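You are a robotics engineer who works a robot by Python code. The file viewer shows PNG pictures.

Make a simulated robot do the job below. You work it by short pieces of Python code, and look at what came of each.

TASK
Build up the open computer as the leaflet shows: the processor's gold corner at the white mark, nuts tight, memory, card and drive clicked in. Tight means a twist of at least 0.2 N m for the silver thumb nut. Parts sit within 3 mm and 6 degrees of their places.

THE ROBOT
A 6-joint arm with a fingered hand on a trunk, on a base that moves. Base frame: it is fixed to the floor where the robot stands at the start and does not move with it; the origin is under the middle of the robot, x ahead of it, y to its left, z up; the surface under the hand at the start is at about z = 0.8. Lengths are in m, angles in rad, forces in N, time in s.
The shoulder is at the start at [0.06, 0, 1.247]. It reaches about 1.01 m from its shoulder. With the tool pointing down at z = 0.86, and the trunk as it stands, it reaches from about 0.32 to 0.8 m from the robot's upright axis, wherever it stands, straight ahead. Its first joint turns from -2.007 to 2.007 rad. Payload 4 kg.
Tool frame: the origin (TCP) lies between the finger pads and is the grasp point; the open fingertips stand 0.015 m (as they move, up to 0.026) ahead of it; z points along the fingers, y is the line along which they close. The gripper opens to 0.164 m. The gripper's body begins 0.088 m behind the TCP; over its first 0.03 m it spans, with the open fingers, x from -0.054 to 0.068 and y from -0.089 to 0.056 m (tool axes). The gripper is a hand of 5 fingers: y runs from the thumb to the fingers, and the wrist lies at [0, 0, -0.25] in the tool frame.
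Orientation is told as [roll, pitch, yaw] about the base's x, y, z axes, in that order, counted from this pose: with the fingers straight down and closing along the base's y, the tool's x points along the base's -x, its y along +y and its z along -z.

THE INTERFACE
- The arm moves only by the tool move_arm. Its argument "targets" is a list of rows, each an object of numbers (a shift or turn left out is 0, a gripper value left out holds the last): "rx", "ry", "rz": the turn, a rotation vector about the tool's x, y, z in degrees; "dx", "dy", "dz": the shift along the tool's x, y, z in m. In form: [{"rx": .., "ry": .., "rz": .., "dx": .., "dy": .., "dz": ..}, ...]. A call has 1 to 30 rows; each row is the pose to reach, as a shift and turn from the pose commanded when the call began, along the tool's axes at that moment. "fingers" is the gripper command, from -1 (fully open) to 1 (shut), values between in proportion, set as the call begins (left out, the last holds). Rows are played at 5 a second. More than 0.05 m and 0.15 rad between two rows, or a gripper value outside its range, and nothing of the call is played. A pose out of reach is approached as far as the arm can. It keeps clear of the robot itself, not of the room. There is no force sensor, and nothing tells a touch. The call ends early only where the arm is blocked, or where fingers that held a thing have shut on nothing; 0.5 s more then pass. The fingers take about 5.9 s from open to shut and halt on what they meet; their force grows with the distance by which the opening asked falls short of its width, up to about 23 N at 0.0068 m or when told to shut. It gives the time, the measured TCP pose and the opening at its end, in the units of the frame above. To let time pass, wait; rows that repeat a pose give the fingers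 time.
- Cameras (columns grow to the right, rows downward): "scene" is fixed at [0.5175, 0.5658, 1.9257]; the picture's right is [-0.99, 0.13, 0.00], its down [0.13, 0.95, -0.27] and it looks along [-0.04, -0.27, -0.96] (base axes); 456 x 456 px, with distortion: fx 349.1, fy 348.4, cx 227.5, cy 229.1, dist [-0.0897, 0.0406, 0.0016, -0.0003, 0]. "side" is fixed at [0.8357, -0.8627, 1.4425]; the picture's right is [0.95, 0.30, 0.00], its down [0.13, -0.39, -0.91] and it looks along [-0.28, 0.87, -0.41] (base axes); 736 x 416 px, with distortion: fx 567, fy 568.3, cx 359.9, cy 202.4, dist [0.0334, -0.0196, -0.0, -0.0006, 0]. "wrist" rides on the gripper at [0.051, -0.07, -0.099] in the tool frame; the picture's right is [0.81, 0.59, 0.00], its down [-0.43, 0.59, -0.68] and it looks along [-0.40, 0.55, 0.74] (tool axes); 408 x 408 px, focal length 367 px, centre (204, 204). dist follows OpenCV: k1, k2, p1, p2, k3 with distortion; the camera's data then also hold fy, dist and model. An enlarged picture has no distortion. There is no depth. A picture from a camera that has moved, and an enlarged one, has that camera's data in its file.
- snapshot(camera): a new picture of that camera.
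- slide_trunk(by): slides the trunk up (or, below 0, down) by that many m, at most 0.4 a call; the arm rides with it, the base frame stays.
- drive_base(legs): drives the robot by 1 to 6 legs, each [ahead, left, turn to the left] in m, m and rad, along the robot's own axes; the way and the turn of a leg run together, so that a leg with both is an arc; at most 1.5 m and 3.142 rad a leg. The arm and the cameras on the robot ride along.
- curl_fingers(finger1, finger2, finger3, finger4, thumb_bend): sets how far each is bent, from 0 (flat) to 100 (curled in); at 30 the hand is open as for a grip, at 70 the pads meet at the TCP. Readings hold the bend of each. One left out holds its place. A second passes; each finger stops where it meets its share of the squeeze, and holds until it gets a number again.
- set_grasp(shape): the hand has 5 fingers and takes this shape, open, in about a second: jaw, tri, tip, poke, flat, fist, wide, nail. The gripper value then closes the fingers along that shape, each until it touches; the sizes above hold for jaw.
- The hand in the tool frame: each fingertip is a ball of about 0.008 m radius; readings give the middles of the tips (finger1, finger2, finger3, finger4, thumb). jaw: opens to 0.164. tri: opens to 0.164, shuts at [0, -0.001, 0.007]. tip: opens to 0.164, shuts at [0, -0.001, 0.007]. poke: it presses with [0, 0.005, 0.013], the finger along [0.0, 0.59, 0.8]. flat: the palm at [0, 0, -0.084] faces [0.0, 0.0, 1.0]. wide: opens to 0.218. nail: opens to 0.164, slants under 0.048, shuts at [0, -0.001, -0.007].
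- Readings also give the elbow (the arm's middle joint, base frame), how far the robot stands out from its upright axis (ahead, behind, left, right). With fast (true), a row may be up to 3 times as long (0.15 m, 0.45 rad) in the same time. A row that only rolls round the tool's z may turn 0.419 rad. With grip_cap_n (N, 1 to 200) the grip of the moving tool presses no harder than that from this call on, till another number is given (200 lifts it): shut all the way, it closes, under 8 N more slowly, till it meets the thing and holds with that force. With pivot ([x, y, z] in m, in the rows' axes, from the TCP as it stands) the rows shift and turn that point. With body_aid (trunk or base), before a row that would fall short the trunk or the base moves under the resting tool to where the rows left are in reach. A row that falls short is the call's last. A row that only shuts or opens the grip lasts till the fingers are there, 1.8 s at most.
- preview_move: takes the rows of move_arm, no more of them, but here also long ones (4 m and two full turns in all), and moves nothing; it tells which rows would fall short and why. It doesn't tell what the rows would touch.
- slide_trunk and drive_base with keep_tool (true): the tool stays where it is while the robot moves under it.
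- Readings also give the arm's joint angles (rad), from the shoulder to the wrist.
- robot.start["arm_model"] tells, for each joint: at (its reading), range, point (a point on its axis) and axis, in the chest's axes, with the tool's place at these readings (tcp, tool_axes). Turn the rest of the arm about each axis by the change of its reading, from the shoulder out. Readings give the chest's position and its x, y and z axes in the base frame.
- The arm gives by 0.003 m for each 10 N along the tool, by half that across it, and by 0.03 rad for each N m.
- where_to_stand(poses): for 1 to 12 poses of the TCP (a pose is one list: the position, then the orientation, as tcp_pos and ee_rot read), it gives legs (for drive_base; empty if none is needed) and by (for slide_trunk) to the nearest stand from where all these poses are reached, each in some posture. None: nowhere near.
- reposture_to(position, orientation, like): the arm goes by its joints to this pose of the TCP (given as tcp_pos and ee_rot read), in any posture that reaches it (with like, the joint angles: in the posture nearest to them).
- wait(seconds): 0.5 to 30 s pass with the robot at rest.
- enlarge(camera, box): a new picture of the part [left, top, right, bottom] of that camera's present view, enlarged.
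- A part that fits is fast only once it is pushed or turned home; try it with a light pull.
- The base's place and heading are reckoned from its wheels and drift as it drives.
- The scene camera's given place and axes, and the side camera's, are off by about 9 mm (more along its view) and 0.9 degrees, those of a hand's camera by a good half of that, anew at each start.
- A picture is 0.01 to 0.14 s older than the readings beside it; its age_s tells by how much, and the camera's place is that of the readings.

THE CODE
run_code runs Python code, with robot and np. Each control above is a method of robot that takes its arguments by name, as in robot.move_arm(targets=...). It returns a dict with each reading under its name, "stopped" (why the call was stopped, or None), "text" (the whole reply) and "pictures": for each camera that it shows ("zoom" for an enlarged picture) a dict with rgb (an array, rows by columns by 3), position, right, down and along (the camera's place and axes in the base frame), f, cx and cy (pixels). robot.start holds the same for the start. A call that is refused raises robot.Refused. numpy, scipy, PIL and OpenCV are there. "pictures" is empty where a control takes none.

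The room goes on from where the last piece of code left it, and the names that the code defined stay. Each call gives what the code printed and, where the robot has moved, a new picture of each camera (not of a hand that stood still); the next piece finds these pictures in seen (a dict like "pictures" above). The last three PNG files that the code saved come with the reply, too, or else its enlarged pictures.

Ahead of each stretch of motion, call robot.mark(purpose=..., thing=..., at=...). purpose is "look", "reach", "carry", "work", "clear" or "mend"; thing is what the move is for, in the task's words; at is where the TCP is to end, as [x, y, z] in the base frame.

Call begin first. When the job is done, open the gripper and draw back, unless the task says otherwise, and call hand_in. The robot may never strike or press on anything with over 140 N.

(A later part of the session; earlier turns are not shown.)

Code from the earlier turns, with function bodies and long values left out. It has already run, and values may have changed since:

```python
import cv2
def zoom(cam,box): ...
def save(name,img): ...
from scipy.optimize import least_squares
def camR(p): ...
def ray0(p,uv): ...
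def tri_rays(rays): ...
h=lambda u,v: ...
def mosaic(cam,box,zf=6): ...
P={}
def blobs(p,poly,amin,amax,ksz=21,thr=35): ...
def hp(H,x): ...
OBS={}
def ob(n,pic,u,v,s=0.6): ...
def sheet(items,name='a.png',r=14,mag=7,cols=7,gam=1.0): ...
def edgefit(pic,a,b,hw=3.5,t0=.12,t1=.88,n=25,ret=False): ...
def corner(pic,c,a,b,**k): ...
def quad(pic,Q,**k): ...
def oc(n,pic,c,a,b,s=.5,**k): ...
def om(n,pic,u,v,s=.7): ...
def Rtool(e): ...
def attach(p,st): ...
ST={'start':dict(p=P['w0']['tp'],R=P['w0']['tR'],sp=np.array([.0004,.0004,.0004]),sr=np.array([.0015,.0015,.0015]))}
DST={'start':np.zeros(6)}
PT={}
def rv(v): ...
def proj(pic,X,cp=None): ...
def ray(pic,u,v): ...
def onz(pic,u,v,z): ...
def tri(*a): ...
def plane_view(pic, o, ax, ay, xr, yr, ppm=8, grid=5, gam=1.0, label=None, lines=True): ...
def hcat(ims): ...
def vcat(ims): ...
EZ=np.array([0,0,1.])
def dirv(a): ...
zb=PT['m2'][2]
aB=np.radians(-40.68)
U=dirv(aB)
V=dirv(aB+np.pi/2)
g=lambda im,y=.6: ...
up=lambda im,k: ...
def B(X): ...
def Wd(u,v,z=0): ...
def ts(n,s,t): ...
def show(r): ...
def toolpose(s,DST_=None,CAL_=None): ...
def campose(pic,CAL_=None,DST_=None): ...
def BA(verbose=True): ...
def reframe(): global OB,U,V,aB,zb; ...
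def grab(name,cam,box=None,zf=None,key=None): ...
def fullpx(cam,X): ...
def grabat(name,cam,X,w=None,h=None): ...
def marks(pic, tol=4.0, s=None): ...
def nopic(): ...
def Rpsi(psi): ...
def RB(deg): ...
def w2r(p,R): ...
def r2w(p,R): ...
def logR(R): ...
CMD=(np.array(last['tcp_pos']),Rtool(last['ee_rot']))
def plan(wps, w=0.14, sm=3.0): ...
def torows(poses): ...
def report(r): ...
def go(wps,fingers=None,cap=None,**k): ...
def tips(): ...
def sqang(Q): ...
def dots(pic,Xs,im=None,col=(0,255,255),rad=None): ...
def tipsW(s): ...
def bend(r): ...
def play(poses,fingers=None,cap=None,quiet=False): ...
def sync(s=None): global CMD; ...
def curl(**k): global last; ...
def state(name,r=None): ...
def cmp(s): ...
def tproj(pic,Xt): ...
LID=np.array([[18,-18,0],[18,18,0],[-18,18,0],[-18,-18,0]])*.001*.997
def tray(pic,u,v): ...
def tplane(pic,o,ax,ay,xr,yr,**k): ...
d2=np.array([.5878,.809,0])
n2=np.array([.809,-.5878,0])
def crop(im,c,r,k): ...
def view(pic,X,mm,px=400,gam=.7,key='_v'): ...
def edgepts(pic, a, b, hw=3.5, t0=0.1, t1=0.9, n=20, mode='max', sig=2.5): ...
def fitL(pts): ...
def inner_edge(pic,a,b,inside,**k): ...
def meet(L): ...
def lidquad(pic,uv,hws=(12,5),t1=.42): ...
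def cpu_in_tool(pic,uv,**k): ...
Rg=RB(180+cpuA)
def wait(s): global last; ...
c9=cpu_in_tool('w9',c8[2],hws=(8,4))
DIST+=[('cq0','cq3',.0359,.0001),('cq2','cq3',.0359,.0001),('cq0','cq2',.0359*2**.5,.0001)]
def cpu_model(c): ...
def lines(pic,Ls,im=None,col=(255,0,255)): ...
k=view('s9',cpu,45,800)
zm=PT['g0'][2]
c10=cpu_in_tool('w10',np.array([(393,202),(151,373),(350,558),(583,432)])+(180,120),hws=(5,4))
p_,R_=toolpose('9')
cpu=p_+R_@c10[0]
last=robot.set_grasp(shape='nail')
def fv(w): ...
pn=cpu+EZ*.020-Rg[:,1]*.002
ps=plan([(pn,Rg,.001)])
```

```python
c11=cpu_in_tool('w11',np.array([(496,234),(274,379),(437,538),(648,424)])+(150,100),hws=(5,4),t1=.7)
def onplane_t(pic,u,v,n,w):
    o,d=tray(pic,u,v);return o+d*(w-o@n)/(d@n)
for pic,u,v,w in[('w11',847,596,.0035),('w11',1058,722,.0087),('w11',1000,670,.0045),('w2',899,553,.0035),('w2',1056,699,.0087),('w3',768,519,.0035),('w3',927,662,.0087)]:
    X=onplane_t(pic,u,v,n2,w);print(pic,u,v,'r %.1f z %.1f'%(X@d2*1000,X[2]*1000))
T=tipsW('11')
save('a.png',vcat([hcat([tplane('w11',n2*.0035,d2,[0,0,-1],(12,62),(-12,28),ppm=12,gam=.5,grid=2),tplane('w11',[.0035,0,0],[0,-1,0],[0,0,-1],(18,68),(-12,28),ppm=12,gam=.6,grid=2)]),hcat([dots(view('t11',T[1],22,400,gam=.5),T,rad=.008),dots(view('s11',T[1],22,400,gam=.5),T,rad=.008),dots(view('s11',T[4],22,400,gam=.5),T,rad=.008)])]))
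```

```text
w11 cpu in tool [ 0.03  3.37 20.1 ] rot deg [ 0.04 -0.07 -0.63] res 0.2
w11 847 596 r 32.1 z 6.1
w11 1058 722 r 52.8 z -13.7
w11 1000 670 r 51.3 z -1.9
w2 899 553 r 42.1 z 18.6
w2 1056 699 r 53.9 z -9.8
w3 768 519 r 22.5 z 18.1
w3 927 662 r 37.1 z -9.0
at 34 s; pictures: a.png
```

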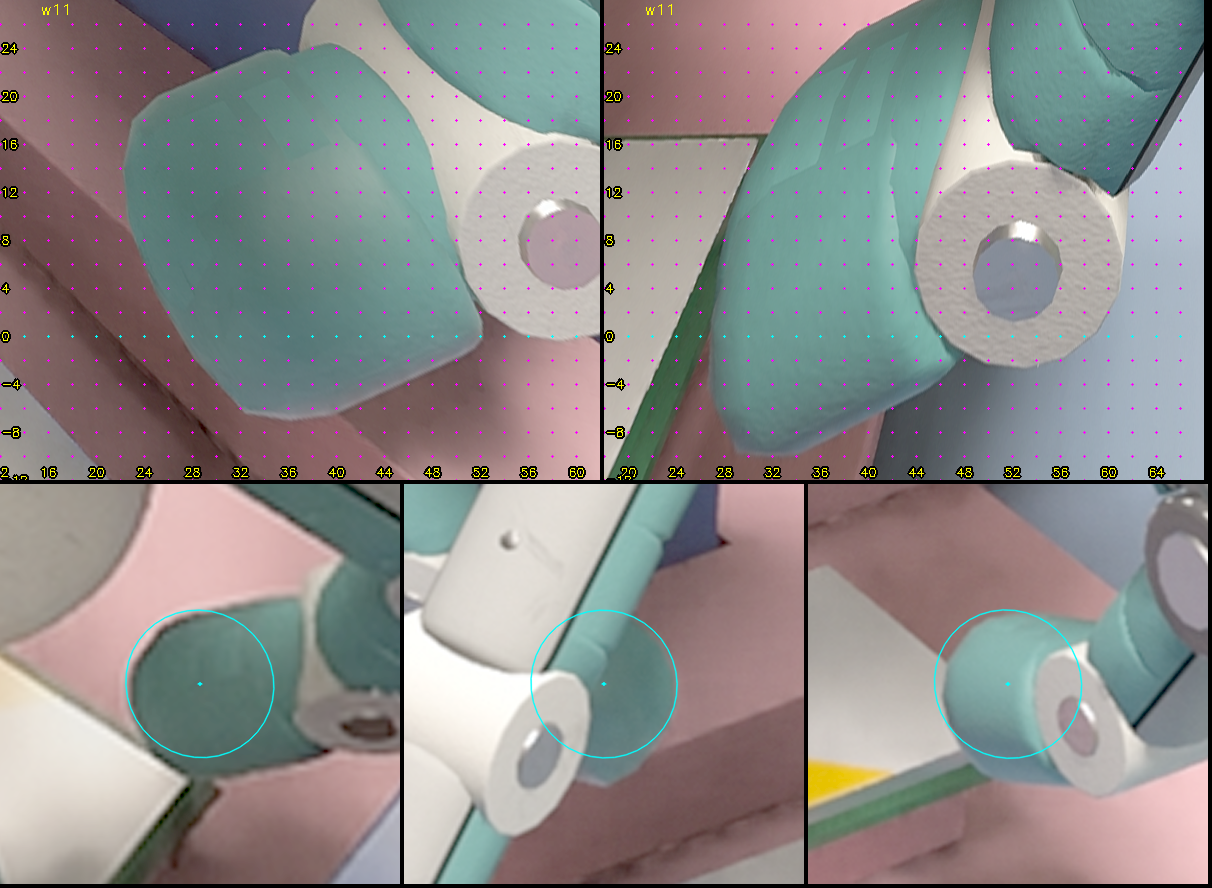

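```python
it=[];oc('f1','w11',(393,862),(520,790),(480,925),.6)
X=meet([edgefit('s11',*[(np.array(a,float)-(954,0)-(P[k]['cx'],P[k]['cy']))/P[k]['f']*P['s11']['f']+(P['s11']['cx'],P['s11']['cy']) for a in ab],hw=2) for k in[view('s11',cpu+EZ*.02,55,800)] for ab in[((1320,633),(1470,583)),((1460,494),(1369,423)),((1369,423),(1164,497)),((1164,497),(1320,633))]])
for i in range(4): om(f'cpv{i+4}','w11',*c11[2][i],1.0);om(f'cpv{i+4}','s11',*X[i],.7)
DIST+=[(f'cpv{i+4}',f'cpv{(i+1)%4+4}',.0359,.0001) for i in range(4)]
BA(False);cmp('11');sync('11')
C5=np.array([PT[f'cpv{i+4}'] for i in range(4)]);cpu=C5.mean(0);cpuA=sqang(C5);print(B(cpu),cpuA)
Rg=RB(180+cpuA);pg=cpu+Rg[:,1]*.016+EZ*.0036
go([(pg+EZ*.022,Rg,.012)],cap=200,sm=2)
curl(finger2=65.2,finger3=65.2,thumb_bend=51)
go([(pg,Rg,.010)]);tips()
state('12');grab('12','wrist',[60,40,330,260])
c12=cpu_in_tool('w12',tproj('w12',(C5-pg)@Rg),hws=(16,6))
im=P['w12']['rgb'].copy();cv2.polylines(im,[np.int32(c12[2])],True,(255,0,255),1);save('a.png',im)
```

```text
11 true B [519.09  28.64  25.74] psi 178.18 tilt [ 1.2 -4.8] | true-TC [ 1.61 -1.88  0.14] [-2.1 -3.5 -5.9]
[515.4977  28.8124   5.1861] -1.1812356057058604
t 35.0 stop None | B [499.3  29.4  30.3] psi 179.25 | meas-cmd [-0.2  0.3 -0.5] [3.1 7.  7.6] | w 0.051 bend [0.0, 61.0, 61.0, 0.0, 50.0] q6 -2.569 trunk 0.215
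t 36.3 stop None | B [499.  29.  30.] psi 179.25 | meas-cmd [-0.5 -0.2 -0.8] [3.1 7.  7.6] | w 0.0987 bend [0.0, 70.0, 70.0, 0.0, 51.0] q6 -2.569 trunk 0.215
tips [[113.6, -37.4, -10.5], [9.6, 12.0, -1.8], [-9.2, 12.1, -0.2], [-112.9, -36.6, -11.5], [-1.0, -39.3, 2.8]]
t 37.8 stop None | B [497.6  29.3   8.8] psi 179.25 | meas-cmd [-1.9  0.1  0. ] [3.1 7.  7.6] | w 0.0996 bend [0.0, 65.0, 65.0, 0.0, 51.0] q6 -2.569 trunk 0.215
tips [[113.6, -37.4, -10.5], [9.6, 15.1, 7.2], [-10.1, 14.7, 5.8], [-112.9, -36.6, -11.5], [-0.5, -47.2, 7.6]]
w12 cpu in tool [ -0.45 -17.71   4.2 ] rot deg [ 0.73 -0.01  0.31] res 0.5
at 38 s; pictures: scene, wrist, side, a.png
```

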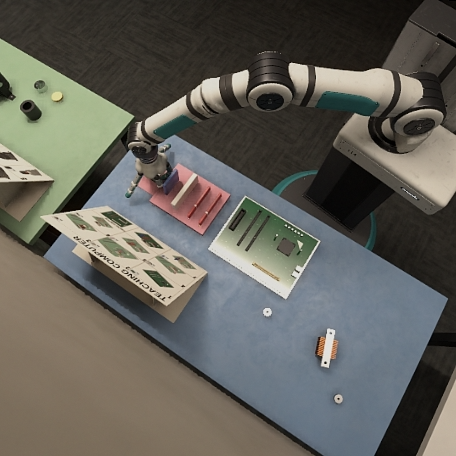

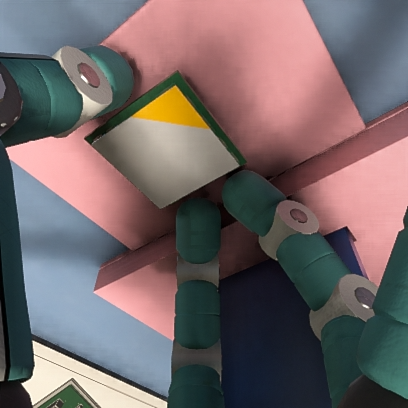

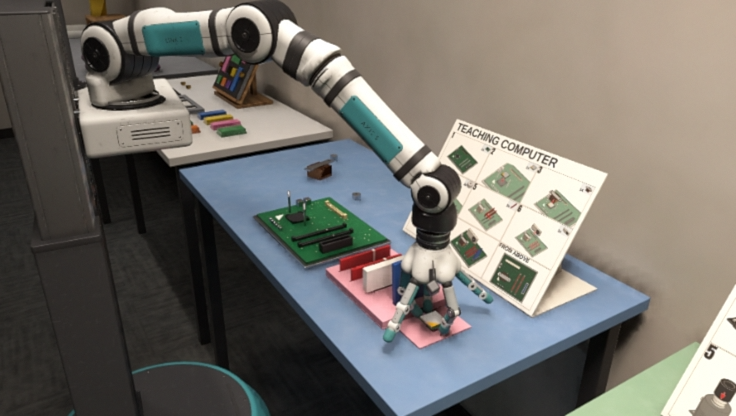

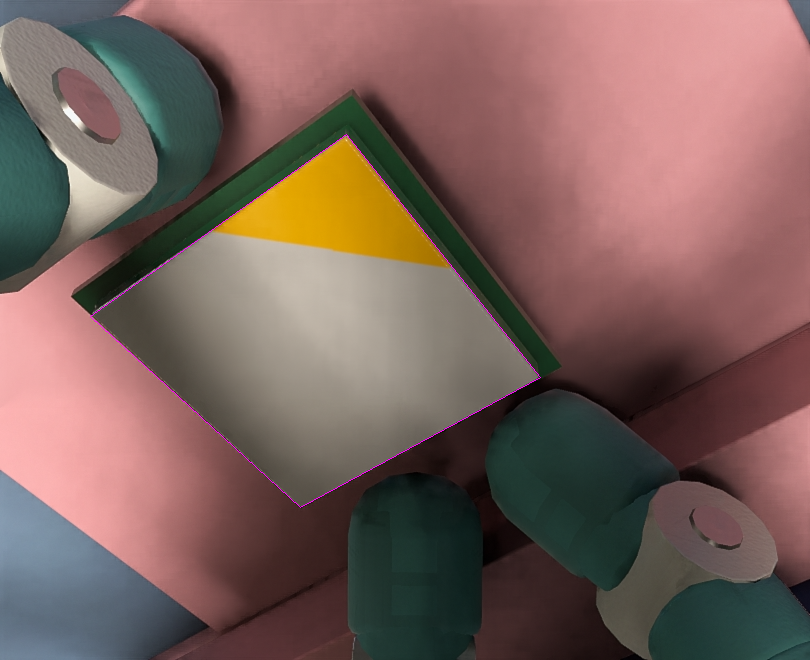

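```python
def rel(d,n=1,rot=(0,0,0),**k):
    # shift d (mm, tool axes), turn rot (deg, tool axes) over n rows
    return play([(CMD[0]+CMD[1]@np.array(d)*.001*(i+1)/n,CMD[1]@rv(np.radians(rot)*(i+1)/n)) for i in range(n)],**k)
def lidpx(pic,p,R): return tproj(pic,np.asarray(p)+LID@R.T)
rel([0,-3.3,.6])
curl(thumb_bend=55.6)
state('13');grab('13','wrist',[60,40,330,260]);grabat('13','side',cpu+EZ*.01)
c13=cpu_in_tool('w13',lidpx('w13',[-.0004,-.0122,.0036],c12[1]),hws=(14,6),t1=.35)
im=P['w13']['rgb'].copy();cv2.polylines(im,[np.int32(c13[2])],True,(255,0,255),1);save('a.png',hcat([im,P[view('s13',cpu,45,800)]['rgb'][70:730]]))
```

```text
t 38.3 stop None | B [501.5  30.9   8.6] psi 179.25 | meas-cmd [-1.4  1.8  0.4] [1.1 7.  7.6] | w 0.0996 bend [0.0, 65.0, 65.0, 0.0, 51.0] q6 -2.569 trunk 0.215
t 39.6 stop None | B [501.4  30.8   8.7] psi 179.25 | meas-cmd [-1.4  1.7  0.5] [3.1 7.  7.6] | w 0.0992 bend [0.0, 64.0, 64.0, 0.0, 55.0] q6 -2.569 trunk 0.215
tips [[113.6, -37.4, -10.5], [10.5, 16.4, 6.9], [-11.4, 16.5, 6.5], [-112.9, -36.6, -11.5], [-0.6, -37.6, 6.2]]
w13 cpu in tool [  0.64 -10.82   3.92] rot deg [ 0.9  -0.23  0.53] res 0.6
at 40 s; pictures: scene, wrist, side, a.png
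```

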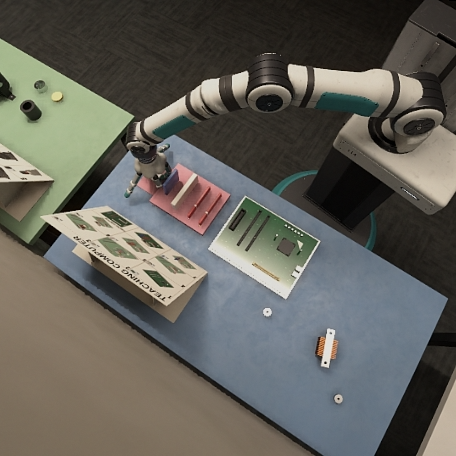

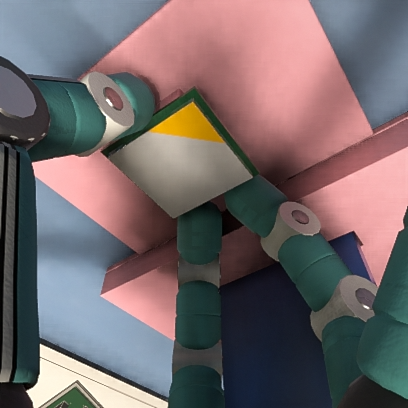

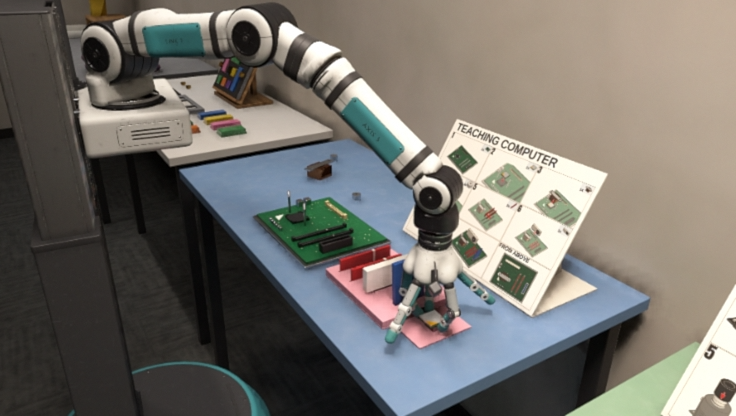

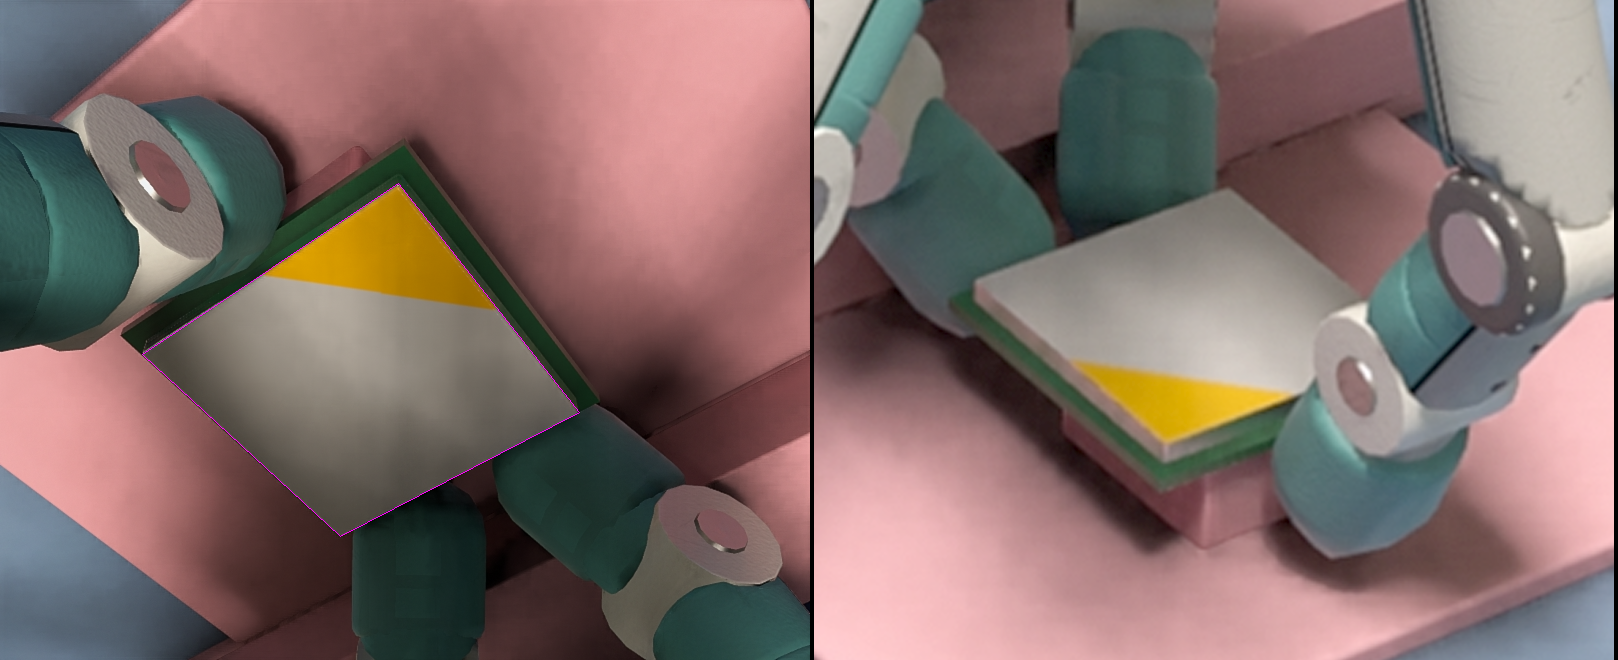

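```python
robot.mark(purpose='carry',thing='processor',at=Wd(0,11,19).tolist())
rel([0,0,-6],3);tips()
state('14');grab('14','wrist',[60,40,330,260]);grabat('14','side',cpu+EZ*.01)
c14=cpu_in_tool('w14',c13[2],hws=(14,6),t1=.35)
wait(1.5)
state('15');grab('15','wrist',[60,40,330,260]);grabat('15','side',cpu+EZ*.01)
c15=cpu_in_tool('w15',c14[2],hws=(14,6),t1=.35)
im=P['w15']['rgb'].copy();cv2.polylines(im,[np.int32(c15[2])],True,(255,0,255),1);save('a.png',hcat([im,P[view('s15',cpu,45,800)]['rgb'][20:680]]))
```

```text
t 40.5 stop None | B [500.5  30.   13.8] psi 179.25 | meas-cmd [-2.3  0.9 -0.4] [3.1 7.  7.6] | w 0.0992 bend [0.0, 67.0, 66.0, 0.0, 53.0] q6 -2.569 trunk 0.215
tips [[113.6, -37.4, -10.5], [11.4, 13.8, 4.8], [-11.8, 13.3, 7.0], [-112.9, -36.6, -11.5], [-0.7, -40.4, 6.1]]
w14 cpu in tool [-4.41 -5.49 13.02] rot deg [ 5.28 -3.81  2.57] res 12.1
t 42.0 stop None | B [500.6  30.2  13.9] psi 179.25 | meas-cmd [-2.2  1.1 -0.3] [3.1 7.  7.6] | w 0.0992 bend [0.0, 67.0, 66.0, 0.0, 53.0] q6 -2.569 trunk 0.215
tips [[113.6, -37.4, -10.5], [11.4, 13.8, 4.8], [-11.8, 13.3, 7.0], [-112.9, -36.6, -11.5], [-0.7, -40.4, 6.1]]
w15 cpu in tool [-5.5  -2.85 15.47] rot deg [ 8.84 -6.41  3.89] res 15.4
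at 42 s; pictures: scene, wrist, side, a.png
```

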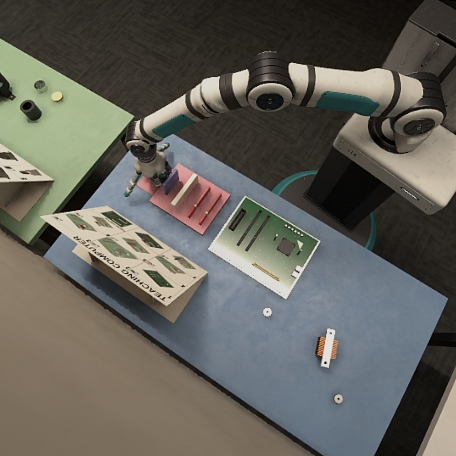

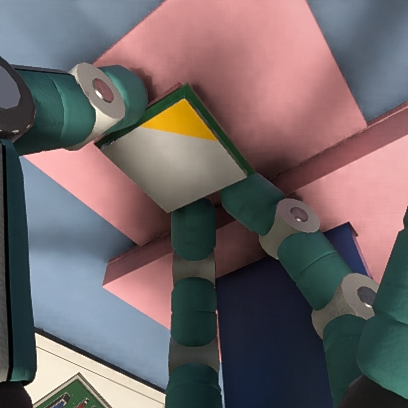

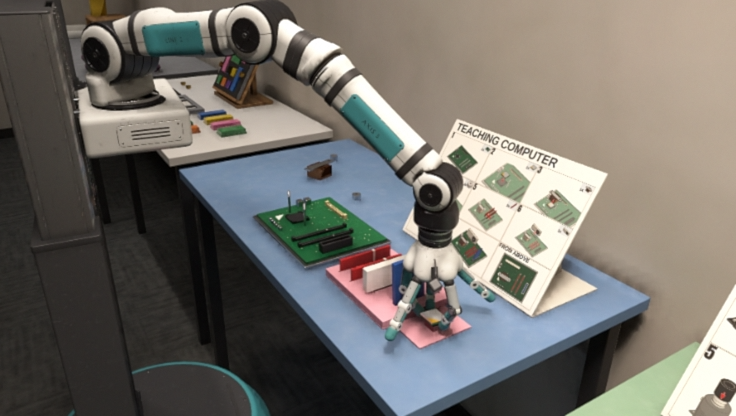

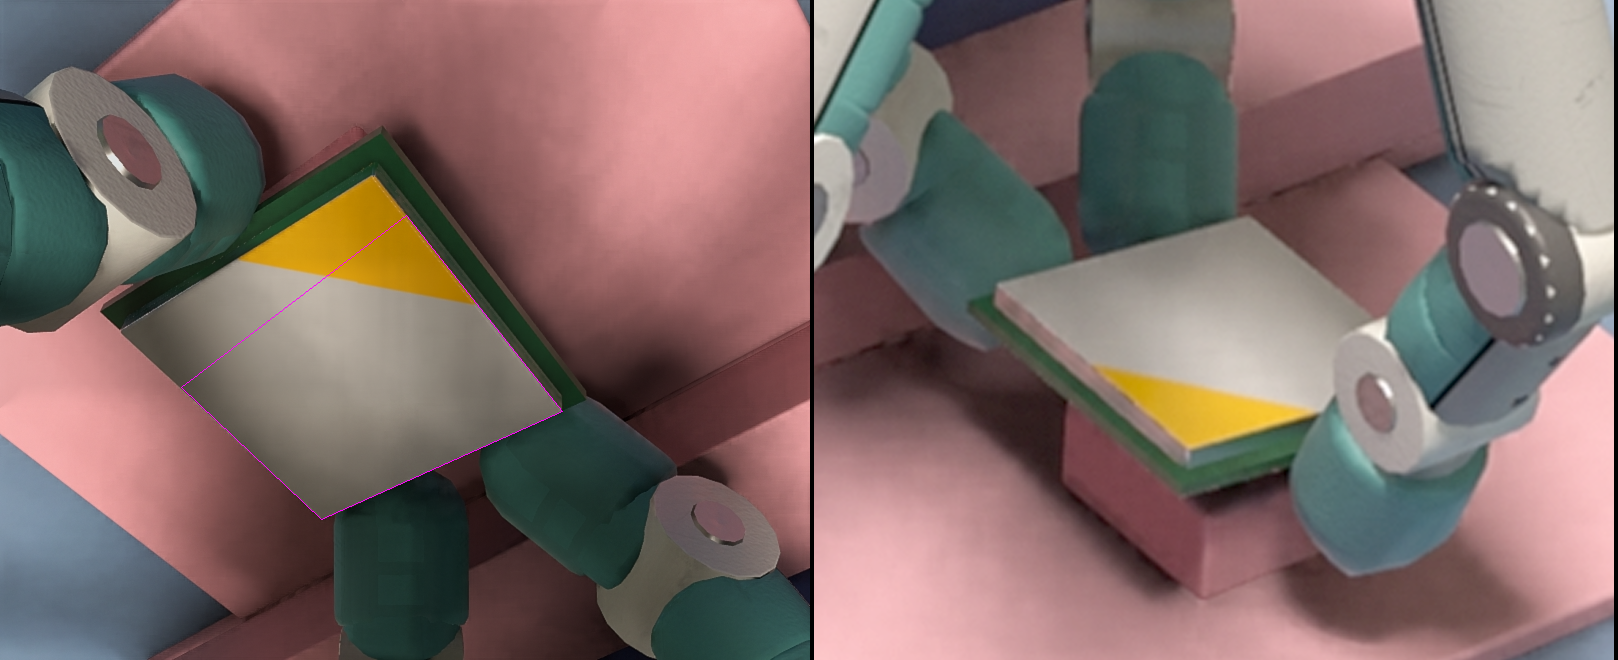

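```python
c14=cpu_in_tool('w14',[(374,175),(122,329),(321,518),(562,410)],hws=(6,4),t1=.35)
c15=cpu_in_tool('w15',c14[2],hws=(6,4),t1=.35)
print(c15[2]-c14[2]);nopic()
```

```text
w14 cpu in tool [  0.08 -13.99   3.19] rot deg [0.36 5.02 0.61] res 0.8
w15 cpu in tool [  0.08 -14.     3.18] rot deg [0.37 5.02 0.61] res 0.8
[[-0.0129 -0.0096]
 [-0.0552  0.0456]
 [ 0.018  -0.0081]
 [ 0.013   0.0104]]
at 42 s; pictures: n.png
```

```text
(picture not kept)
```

```python
def Rb(deg): a=aB+np.radians(deg);return np.stack([dirv(a),dirv(a+np.pi/2),EZ],1)
def hand_for(pw,Rw,c): R=Rw@c[1].T;return pw-R@c[0],R
def here(): return r2w(*CMD)
Rsock=Rb(-90)
print('gold corner goes to',B(Wd(0,0,9)+Rsock@LID[0]))
p1,R1=hand_for(Wd(0,0,9+32),Rsock,c15);p0,R0_=here()
a=p0.copy();a[2]=zb+.135;b=p1.copy();b[2]=zb+.125
robot.mark(purpose='carry',thing='processor',at=hand_for(Wd(0,0,14),Rsock,c15)[0].tolist())
ps=plan([(a,R0_,.03),(b,R1,.04),(p1,R1,.025)]);print(len(ps),robot.preview_move(targets=torows(ps))['text'][:60])
play(ps);tips()
state('16');grab('16','wrist');grabat('16','side',Wd(0,0,30));grabat('16','scene',Wd(0,0,30))
c16=cpu_in_tool('w16',c15[2]+(180,120),hws=(12,4),t1=.35)
marks('w16');save('a.png',dots('w16',list(PT.values()),col=(255,0,255)))
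```

```text
gold corner goes to [-17.946 -17.946   9.   ]
23 every row is in reach
fingertips at the last pose, as now be
t 47.6 stop None | B [-0.9 10.1 45.5] psi 90.94 | meas-cmd [-0.5 -3.9  1.2] [ 1.  -0.3  5.5] | w 0.0992 bend [0.0, 67.0, 66.0, 0.0, 53.0] q6 0.377 trunk 0.215
tips [[113.6, -37.4, -10.5], [11.4, 13.8, 4.8], [-11.8, 13.3, 7.0], [-112.9, -36.6, -11.5], [-0.7, -40.4, 6.1]]
w16 cpu in tool [  0.18 -13.83   3.02] rot deg [1.56 4.94 0.79] res 0.1
w16 14 marks; offset [ 0.27 -0.56  7.  ]
at 48 s; pictures: scene, wrist, side, a.png
```

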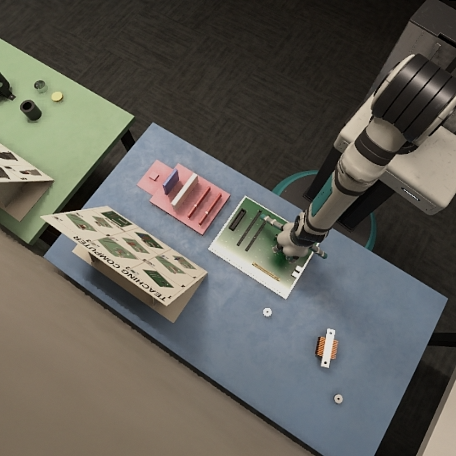

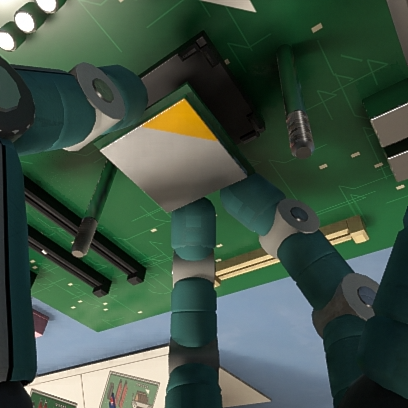

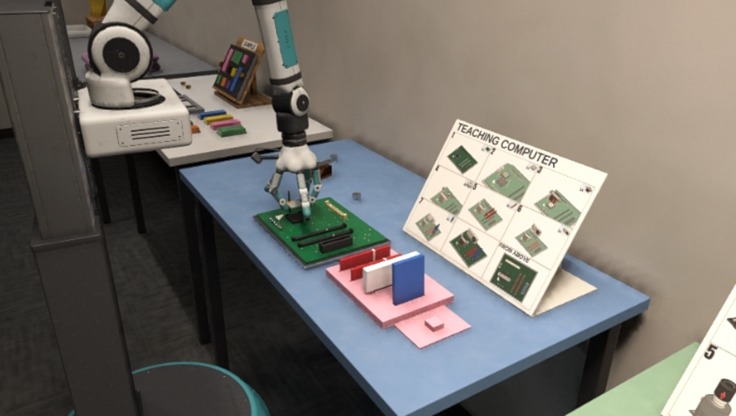

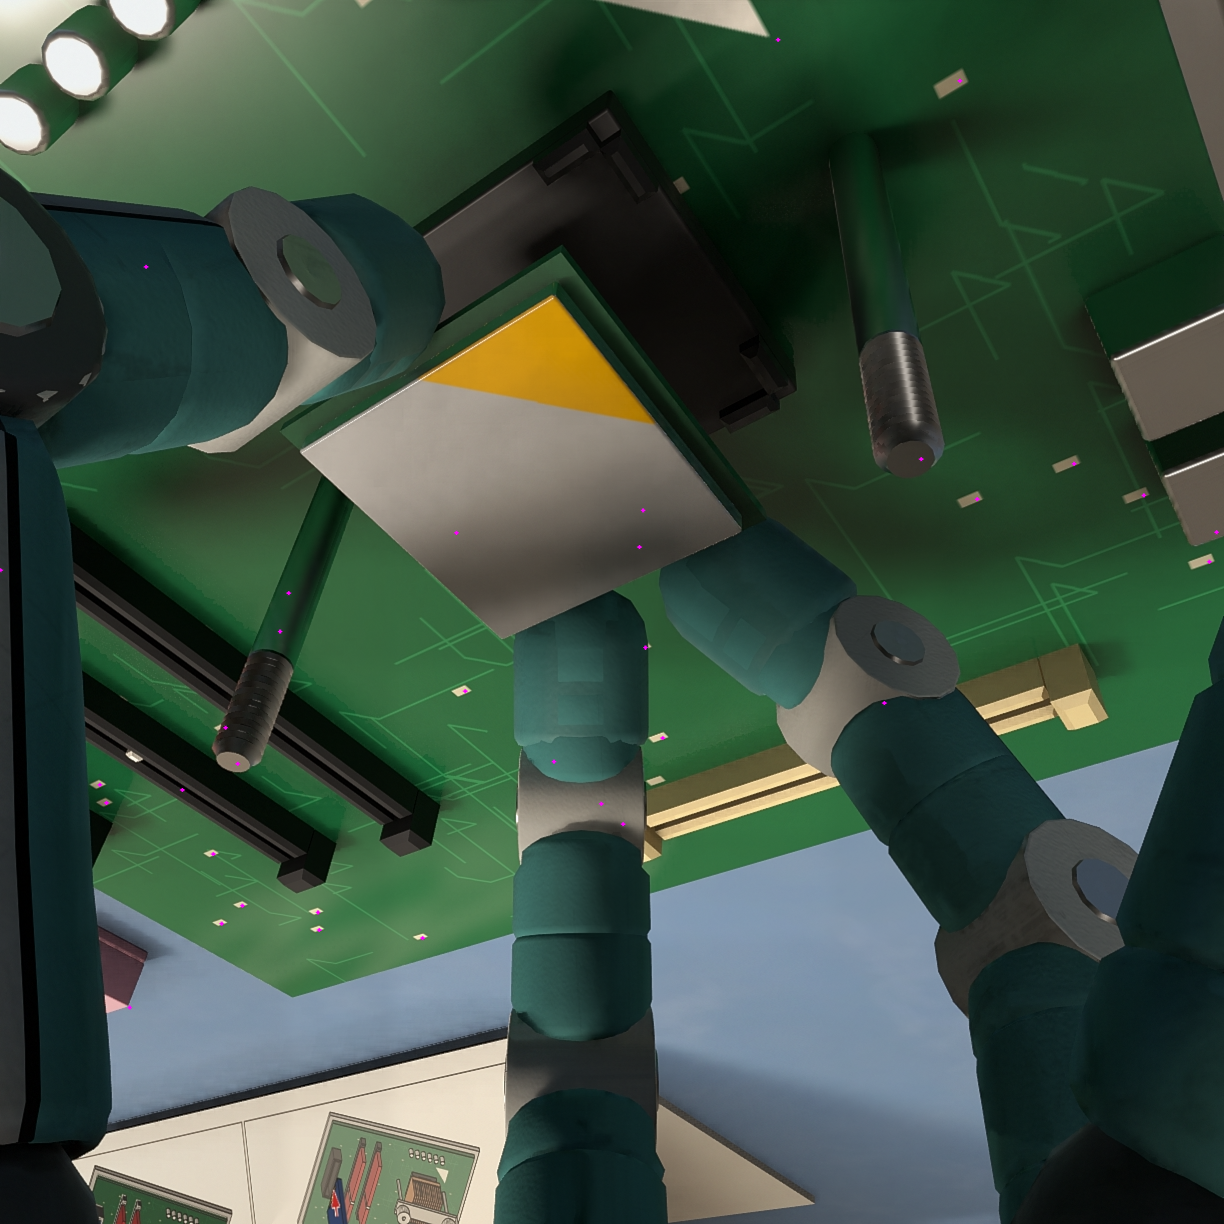

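```python
it=[];om('studA','w16',908,459.5,1.0);om('studB','w16',232,762,.8);oc('f2','w16',(129,1007),(107,1012),(141,972),1.0,hw=2.5)
sheet(it,r=34,mag=3,cols=3,name='c.png')
BA();cmp('16')
def objW(s,c):
    p,R=toolpose(s);return p+R@c[0],R@c[1]
def showobj(s,c,Rt):
    p,R=objW(s,c);print(s,'object B',np.round(B(p),2),'rot about U,V,Z (deg)',np.round(np.degrees(np.stack([U,V,EZ])@logR(R@Rt.T)),2))
Rsock=Rb(-90);showobj('16',c16,Rsock)
pc=objW('16',c16)
save('a.png',hcat([plane_view(k,Wd(0,0,5),U,V,(-27,27),(-27,27),ppm=10,gam=.5,grid=23) for k in('w16','t0','s0')]))
k=view('s16',Wd(0,0,25),50,800);save('b.png',lines(k,cpu_model(pc))[100:700])
```

```text
scene [-7.87 -3.69 -4.16 16.04 -3.77 -2.89] +- [2.3  2.12 1.42 1.89 1.72 3.24]
side [-9.48 -0.05  3.11  1.59  4.17 -4.35] +- [3.82 1.84 1.05 0.43 3.06 1.45]
wrist [ 1.57  1.22 -1.16  2.47 -1.61 -6.64] +- [0.56 0.62 0.6  1.54 2.08 2.  ]
base [ -0.03   1.27   0.     0.02  -0.03 -12.72] +- [1.31 1.8  0.2  0.3  0.29 2.94]
  start [ 0.19 -0.01 -0.05 -0.94  1.7   1.21]
  1 [-0.23 -0.2  -0.49  0.68  0.89  1.9 ]
  2 [ 1.44  0.36 -0.91 -0.48 -0.68  0.99]
  3 [-0.95 -0.85  1.24  0.41 -1.26  0.24]
  5 [ 0.63  0.47 -0.04  1.66 -0.63 -1.36]
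  9 [-0.48 -0.71  0.07 -0.58 -0.16 -4.25]
  11 [ 0.2   0.57 -0.09 -0.19 -0.41  0.36]
  16 [-0.43  0.34  0.38  0.82 -0.68 -0.19]
[('t0', 55, 0.2, []), ('s0', 46, 0.24, []), ('w16', 17, 0.13, []), ('w0', 18, 0.09, []), ('w1', 14, 0.04, []), ('w2', 11, 0.41, []), ('w3', 5, 0.76, []), ('w5', 5, 0.59, []), ('w9', 4, 0.73, []), ('w11', 5, 0.31, []), ('s5', 4, 0.31, []), ('s9', 3, 1.27, []), ('s11', 4, 0.54, [])]
[[1.2, 0.5], [0.1, 0.5], [-2.9, -0.9], [1.5, 0.9], [0.2, 1.1], [0.0, -1.4], [-2.5, 0.0], [4.6, 1.6], [0.6, 0.5], [1.6, 0.2], [3.6, 0.1], [-5.4, 2.5], [0.6, 1.4], [-1.2, 3.0], [-1.5, -3.2], [3.2, -1.7]]
16 true B [-1.83 10.46 45.79] psi 90.91 tilt [87.8  9.4] | true-TC [ 0.37 -2.69 -0.01] [-0.  -3.8 -0.6]
16 object B [-1.53 -3.34 42.65] rot about U,V,Z (deg) [-1.06 -0.11  0.05]
at 48 s; pictures: c.png, a.png, b.png
```

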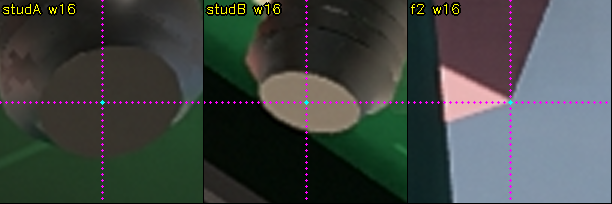

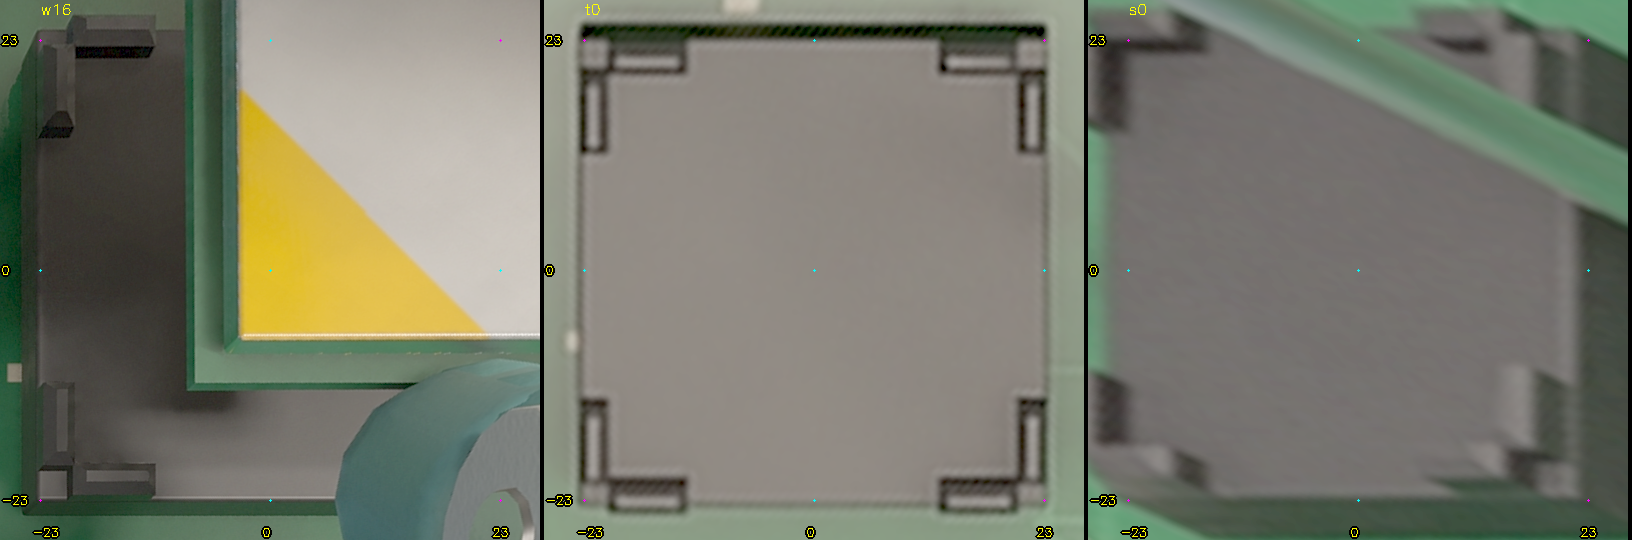

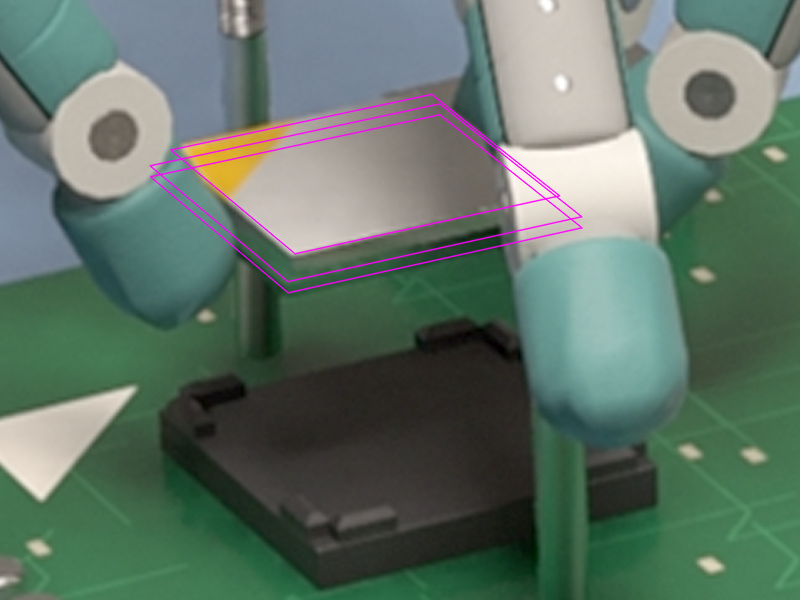

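```python
LID*=.997
def locate(s,extra=None,quiet=False):
    pic='w'+s;N=[n for n in OBS if pic in OBS[n] and n in PT];X=np.array([PT[n] for n in N]);a=np.array([OBS[n][pic] for n in N])
    def res(x):
        cp=campose(pic,None,{s:x});r=[((proj(pic,X,cp)-a[:,:2])/a[:,2:]).ravel()] if len(N) else []
        if extra: r.append(extra(cp))
        return np.concatenate(r+[x/np.r_[ST[s]['sp']*1.5,ST[s]['sr']]])
    sol=least_squares(res,np.zeros(6),x_scale=.001);sol=least_squares(res,sol.x,x_scale=.001,loss='soft_l1');DST[s]=sol.x
    if not quiet: print('n',len(N),'rms',round(float(np.sqrt((sol.fun[:-6]**2).mean())),2),'sd',np.round(np.sqrt(np.diag(np.linalg.inv(sol.jac.T@sol.jac)))*1000,2));cmp(s)
def look(s,tol=4):
    state(s);grab(s,'wrist');marks('w'+s,tol);locate(s,quiet=True)
    for n in OBS: OBS[n].pop('w'+s,None)
    marks('w'+s,1.2);locate(s);sync(s)
c16=cpu_in_tool('w16',c16[2],hws=(4,),t1=.35);sync('16')
p1,R1=hand_for(Wd(0,0,19.5),Rsock,c16)
go([(p1+EZ*.01,R1,.01),(p1,R1,.005)]);tips()
look('17');c17=cpu_in_tool('w17',c16[2],hws=(12,4),t1=.35);showobj('17',c17,Rsock)
grabat('17','side',Wd(0,0,20))
k=view('s17',Wd(0,0,15),50,900);save('b.png',lines(k,cpu_model(objW('17',c17)))[150:700])
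```

```text
w16 cpu in tool [  0.47 -14.21   2.6 ] rot deg [1.54 4.93 0.79] res 0.1
t 49.1 stop None | B [ 1.  16.  22.4] psi 90.67 | meas-cmd [ 0.9  1.9 -0.1] [ 1.6  2.2 -3. ] | w 0.0992 bend [0.0, 67.0, 66.0, 0.0, 53.0] q6 0.639 trunk 0.215
tips [[113.6, -37.4, -10.5], [11.4, 13.8, 4.8], [-11.8, 13.3, 7.0], [-112.9, -36.6, -11.5], [-0.7, -40.4, 6.1]]
w17 10 marks; offset [-0.86 -1.12  7.08]
w17 10 marks; offset [0.   0.   7.13]
n 10 rms 0.16 sd [0.03 0.04 0.06 0.67 0.41 0.22]
17 true B [ 1.34 16.08 22.86] psi 90.91 tilt [84.4 28.9] | true-TC [ 1.74 -0.73  0.35] [ 1.3 -2.5  0.4]
w17 cpu in tool [  0.4  -14.14   2.74] rot deg [1.37 4.68 0.92] res 0.9
17 object B [ 1.4   2.02 19.71] rot about U,V,Z (deg) [ 0.26 -0.17 -0.07]
at 49 s; pictures: scene, wrist, side, b.png
```

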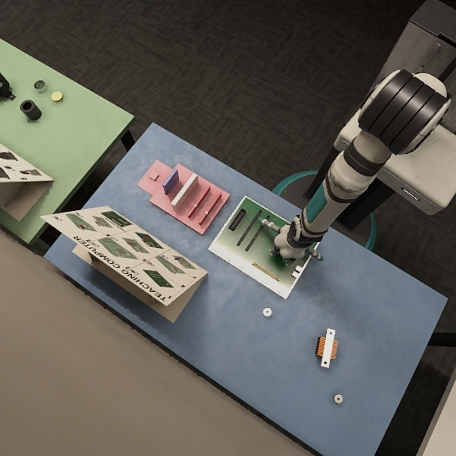

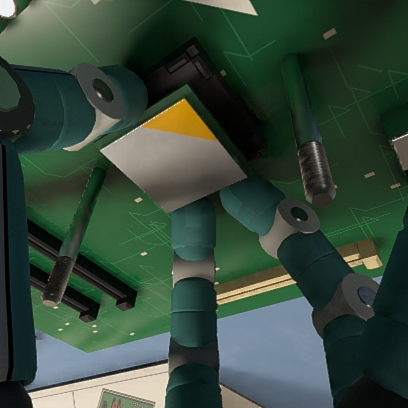

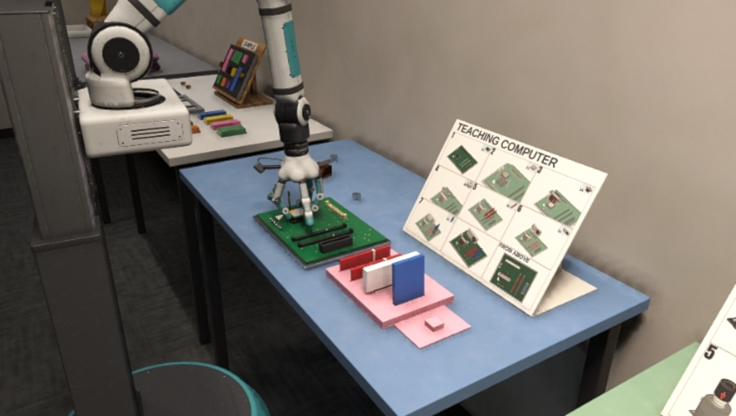

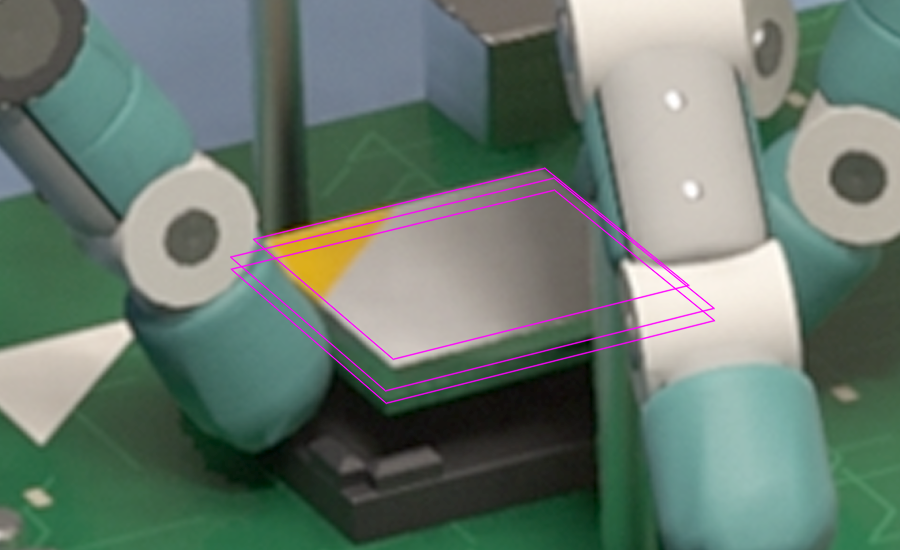

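```python
def fit_edges(pose,specs,hws=(1,.6),prior=(.003,.03),verbose=True,keep=None,extra=None,npar=0):
    # specs: (pic, a, b, half-width px, mode, t0, t1) with a, b in the object's frame; mode 'in' = first edge from the object's origin outward
    p,R=pose
    for f in hws:
        D=[]
        for pic,a,b,hw,mode,t0,t1 in specs:
            A,B_=proj(pic,p+R@a),proj(pic,p+R@b)
            if mode in('in','out'):
                d=B_-A;ins=np.array([-d[1],d[0]])@(proj(pic,p)-A)<0;mode='first' if ins==(mode=='in') else 'last'
            pts=edgepts(pic,A,B_,hw=max(2,hw*f),t0=t0,t1=t1,n=14,mode=mode)
            if len(pts): D.append((pic,np.array(a),np.array(b),pts,campose(pic)))
        def res(x,det=False):
            Rn=rv(x[3:6])@R;r=[]
            for pic,a,b,pts,cp in D:
                A,B_=proj(pic,p+x[:3]+Rn@a,cp),proj(pic,p+x[:3]+Rn@b,cp);d=(B_-A)/np.linalg.norm(B_-A)
                mm=np.linalg.norm(p-cp[0])/P[pic]['f']*1000
                r.append((pts-A)@np.array([-d[1],d[0]])*mm/(1 if det else (.2 if P[pic]['cam']=='wrist' else .45)))
            if det: return r
            return np.concatenate(r+[(p+x[:3]-pose[0])/prior[0],logR(Rn@pose[1].T)/prior[1]]+([extra(p+x[:3],Rn)] if extra else []))
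        s=least_squares(res,np.zeros(6),x_scale=.001,loss='soft_l1');e=res(s.x,True);p,R=p+s.x[:3],rv(s.x[3:])@R
    if verbose: print('edge res mm',[(d[0],round(float(np.median(x)),2)) for d,x in zip(D,e)])
    return p,R
def intool(s,pose): p,R=toolpose(s);return (R.T@(pose[0]-p),R.T@pose[1])
LID/=.997
def cpufit(s,c):
    w,sd='w'+s,'s'+s
    pose=fit_edges(objW(s,c),[(w,LID[0],LID[1],6,'in',.05,.35),(w,LID[1],LID[2],6,'in',.2,.9),(w,LID[2],LID[3],6,'in',.1,.9),(w,LID[3],LID[0],6,'in',.1,.9),
     (sd,LID[0],LID[1],3,'in',.55,.95),(sd,LID[1],LID[2],4,'in',.05,.4),(sd,LID[3],LID[0],3,'in',.1,.9)])
    c=intool(s,pose);showobj(s,c,Rsock);return c
c=cpufit('17',c17)
p1,R1=hand_for(Wd(0,0,18.0),Rsock,c);p0,R0_=here();p1=p0+Wd(0,0,18.0)-objW('17',c)[0]
play([w2r(p0+(p1-p0)*a,R0_) for a in(.4,.75,1,1)],cap=3);tips()
look('18');c18=cpu_in_tool('w18',c17[2],hws=(16,4),t1=.35);grabat('18','side',Wd(0,0,20));c=cpufit('18',c18)
k=view('s18',Wd(0,0,15),50,900);save('b.png',lines(k,cpu_model(objW('18',c)))[150:700])
```

```text
edge res mm [('w17', -0.06), ('w17', 0.14), ('w17', -0.03), ('w17', 0.11), ('s17', 0.38), ('s17', 0.17), ('s17', 0.16)]
17 object B [ 1.63  2.14 19.38] rot about U,V,Z (deg) [ 0.63  0.5  -0.13]
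t 50.4 stop None | B [-1.  12.5 21. ] psi 90.66 | meas-cmd [-0.7 -1.4 -0.5] [-2.7 -1.2 -4.3] | w 0.0992 bend [0.0, 65.0, 65.0, 0.0, 55.0] q6 0.703 trunk 0.215
tips [[113.6, -37.4, -10.5], [10.3, 16.0, 6.0], [-9.9, 14.9, 7.3], [-112.9, -36.6, -11.5], [1.2, -37.7, 6.1]]
w18 10 marks; offset [ 0.12 -0.74  7.09]
w18 10 marks; offset [0.01 0.   7.16]
n 10 rms 0.2 sd [0.03 0.04 0.06 0.66 0.41 0.22]
18 true B [-1.38 12.49 21.31] psi 90.85 tilt [84.7 27.6] | true-TC [ 0.67 -2.19  0.17] [ 0.  -2.9 -0.5]
w18 cpu in tool [  1.65 -14.37   4.61] rot deg [4.3  4.08 1.17] res 1.9
edge res mm [('w18', 0.03), ('w18', -0.29), ('w18', 0.01), ('w18', -0.1), ('s18', -0.43), ('s18', -0.61), ('s18', -0.36)]
18 object B [-2.53 -1.76 16.21] rot about U,V,Z (deg) [-2.6  -1.19 -0.99]
at 50 s; pictures: scene, wrist, side, b.png
```

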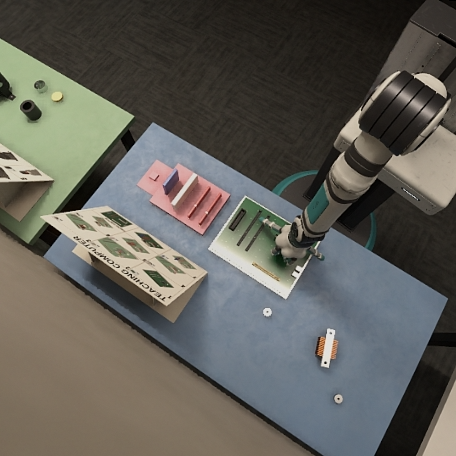

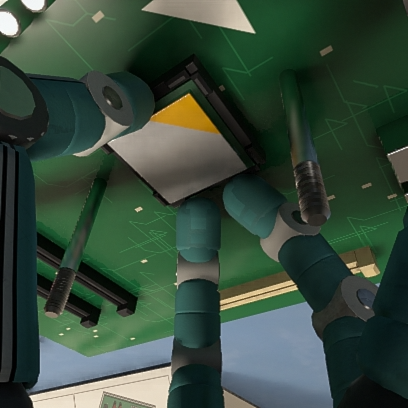

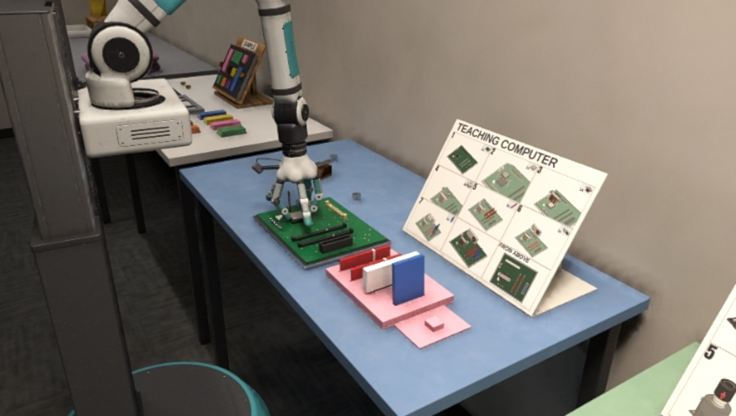

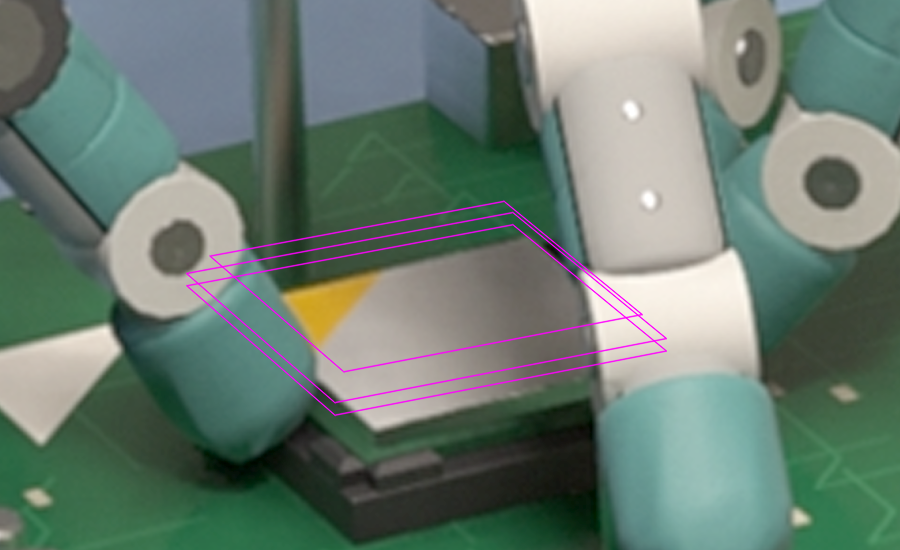

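```python
save('a.png',hcat([P[view('w18',Wd(0,0,8),36,800,gam=.55)]['rgb'],P[view('s18',Wd(0,0,8),36,800,gam=.55)]['rgb']]))
```

```text
at 50 s; pictures: a.png
```

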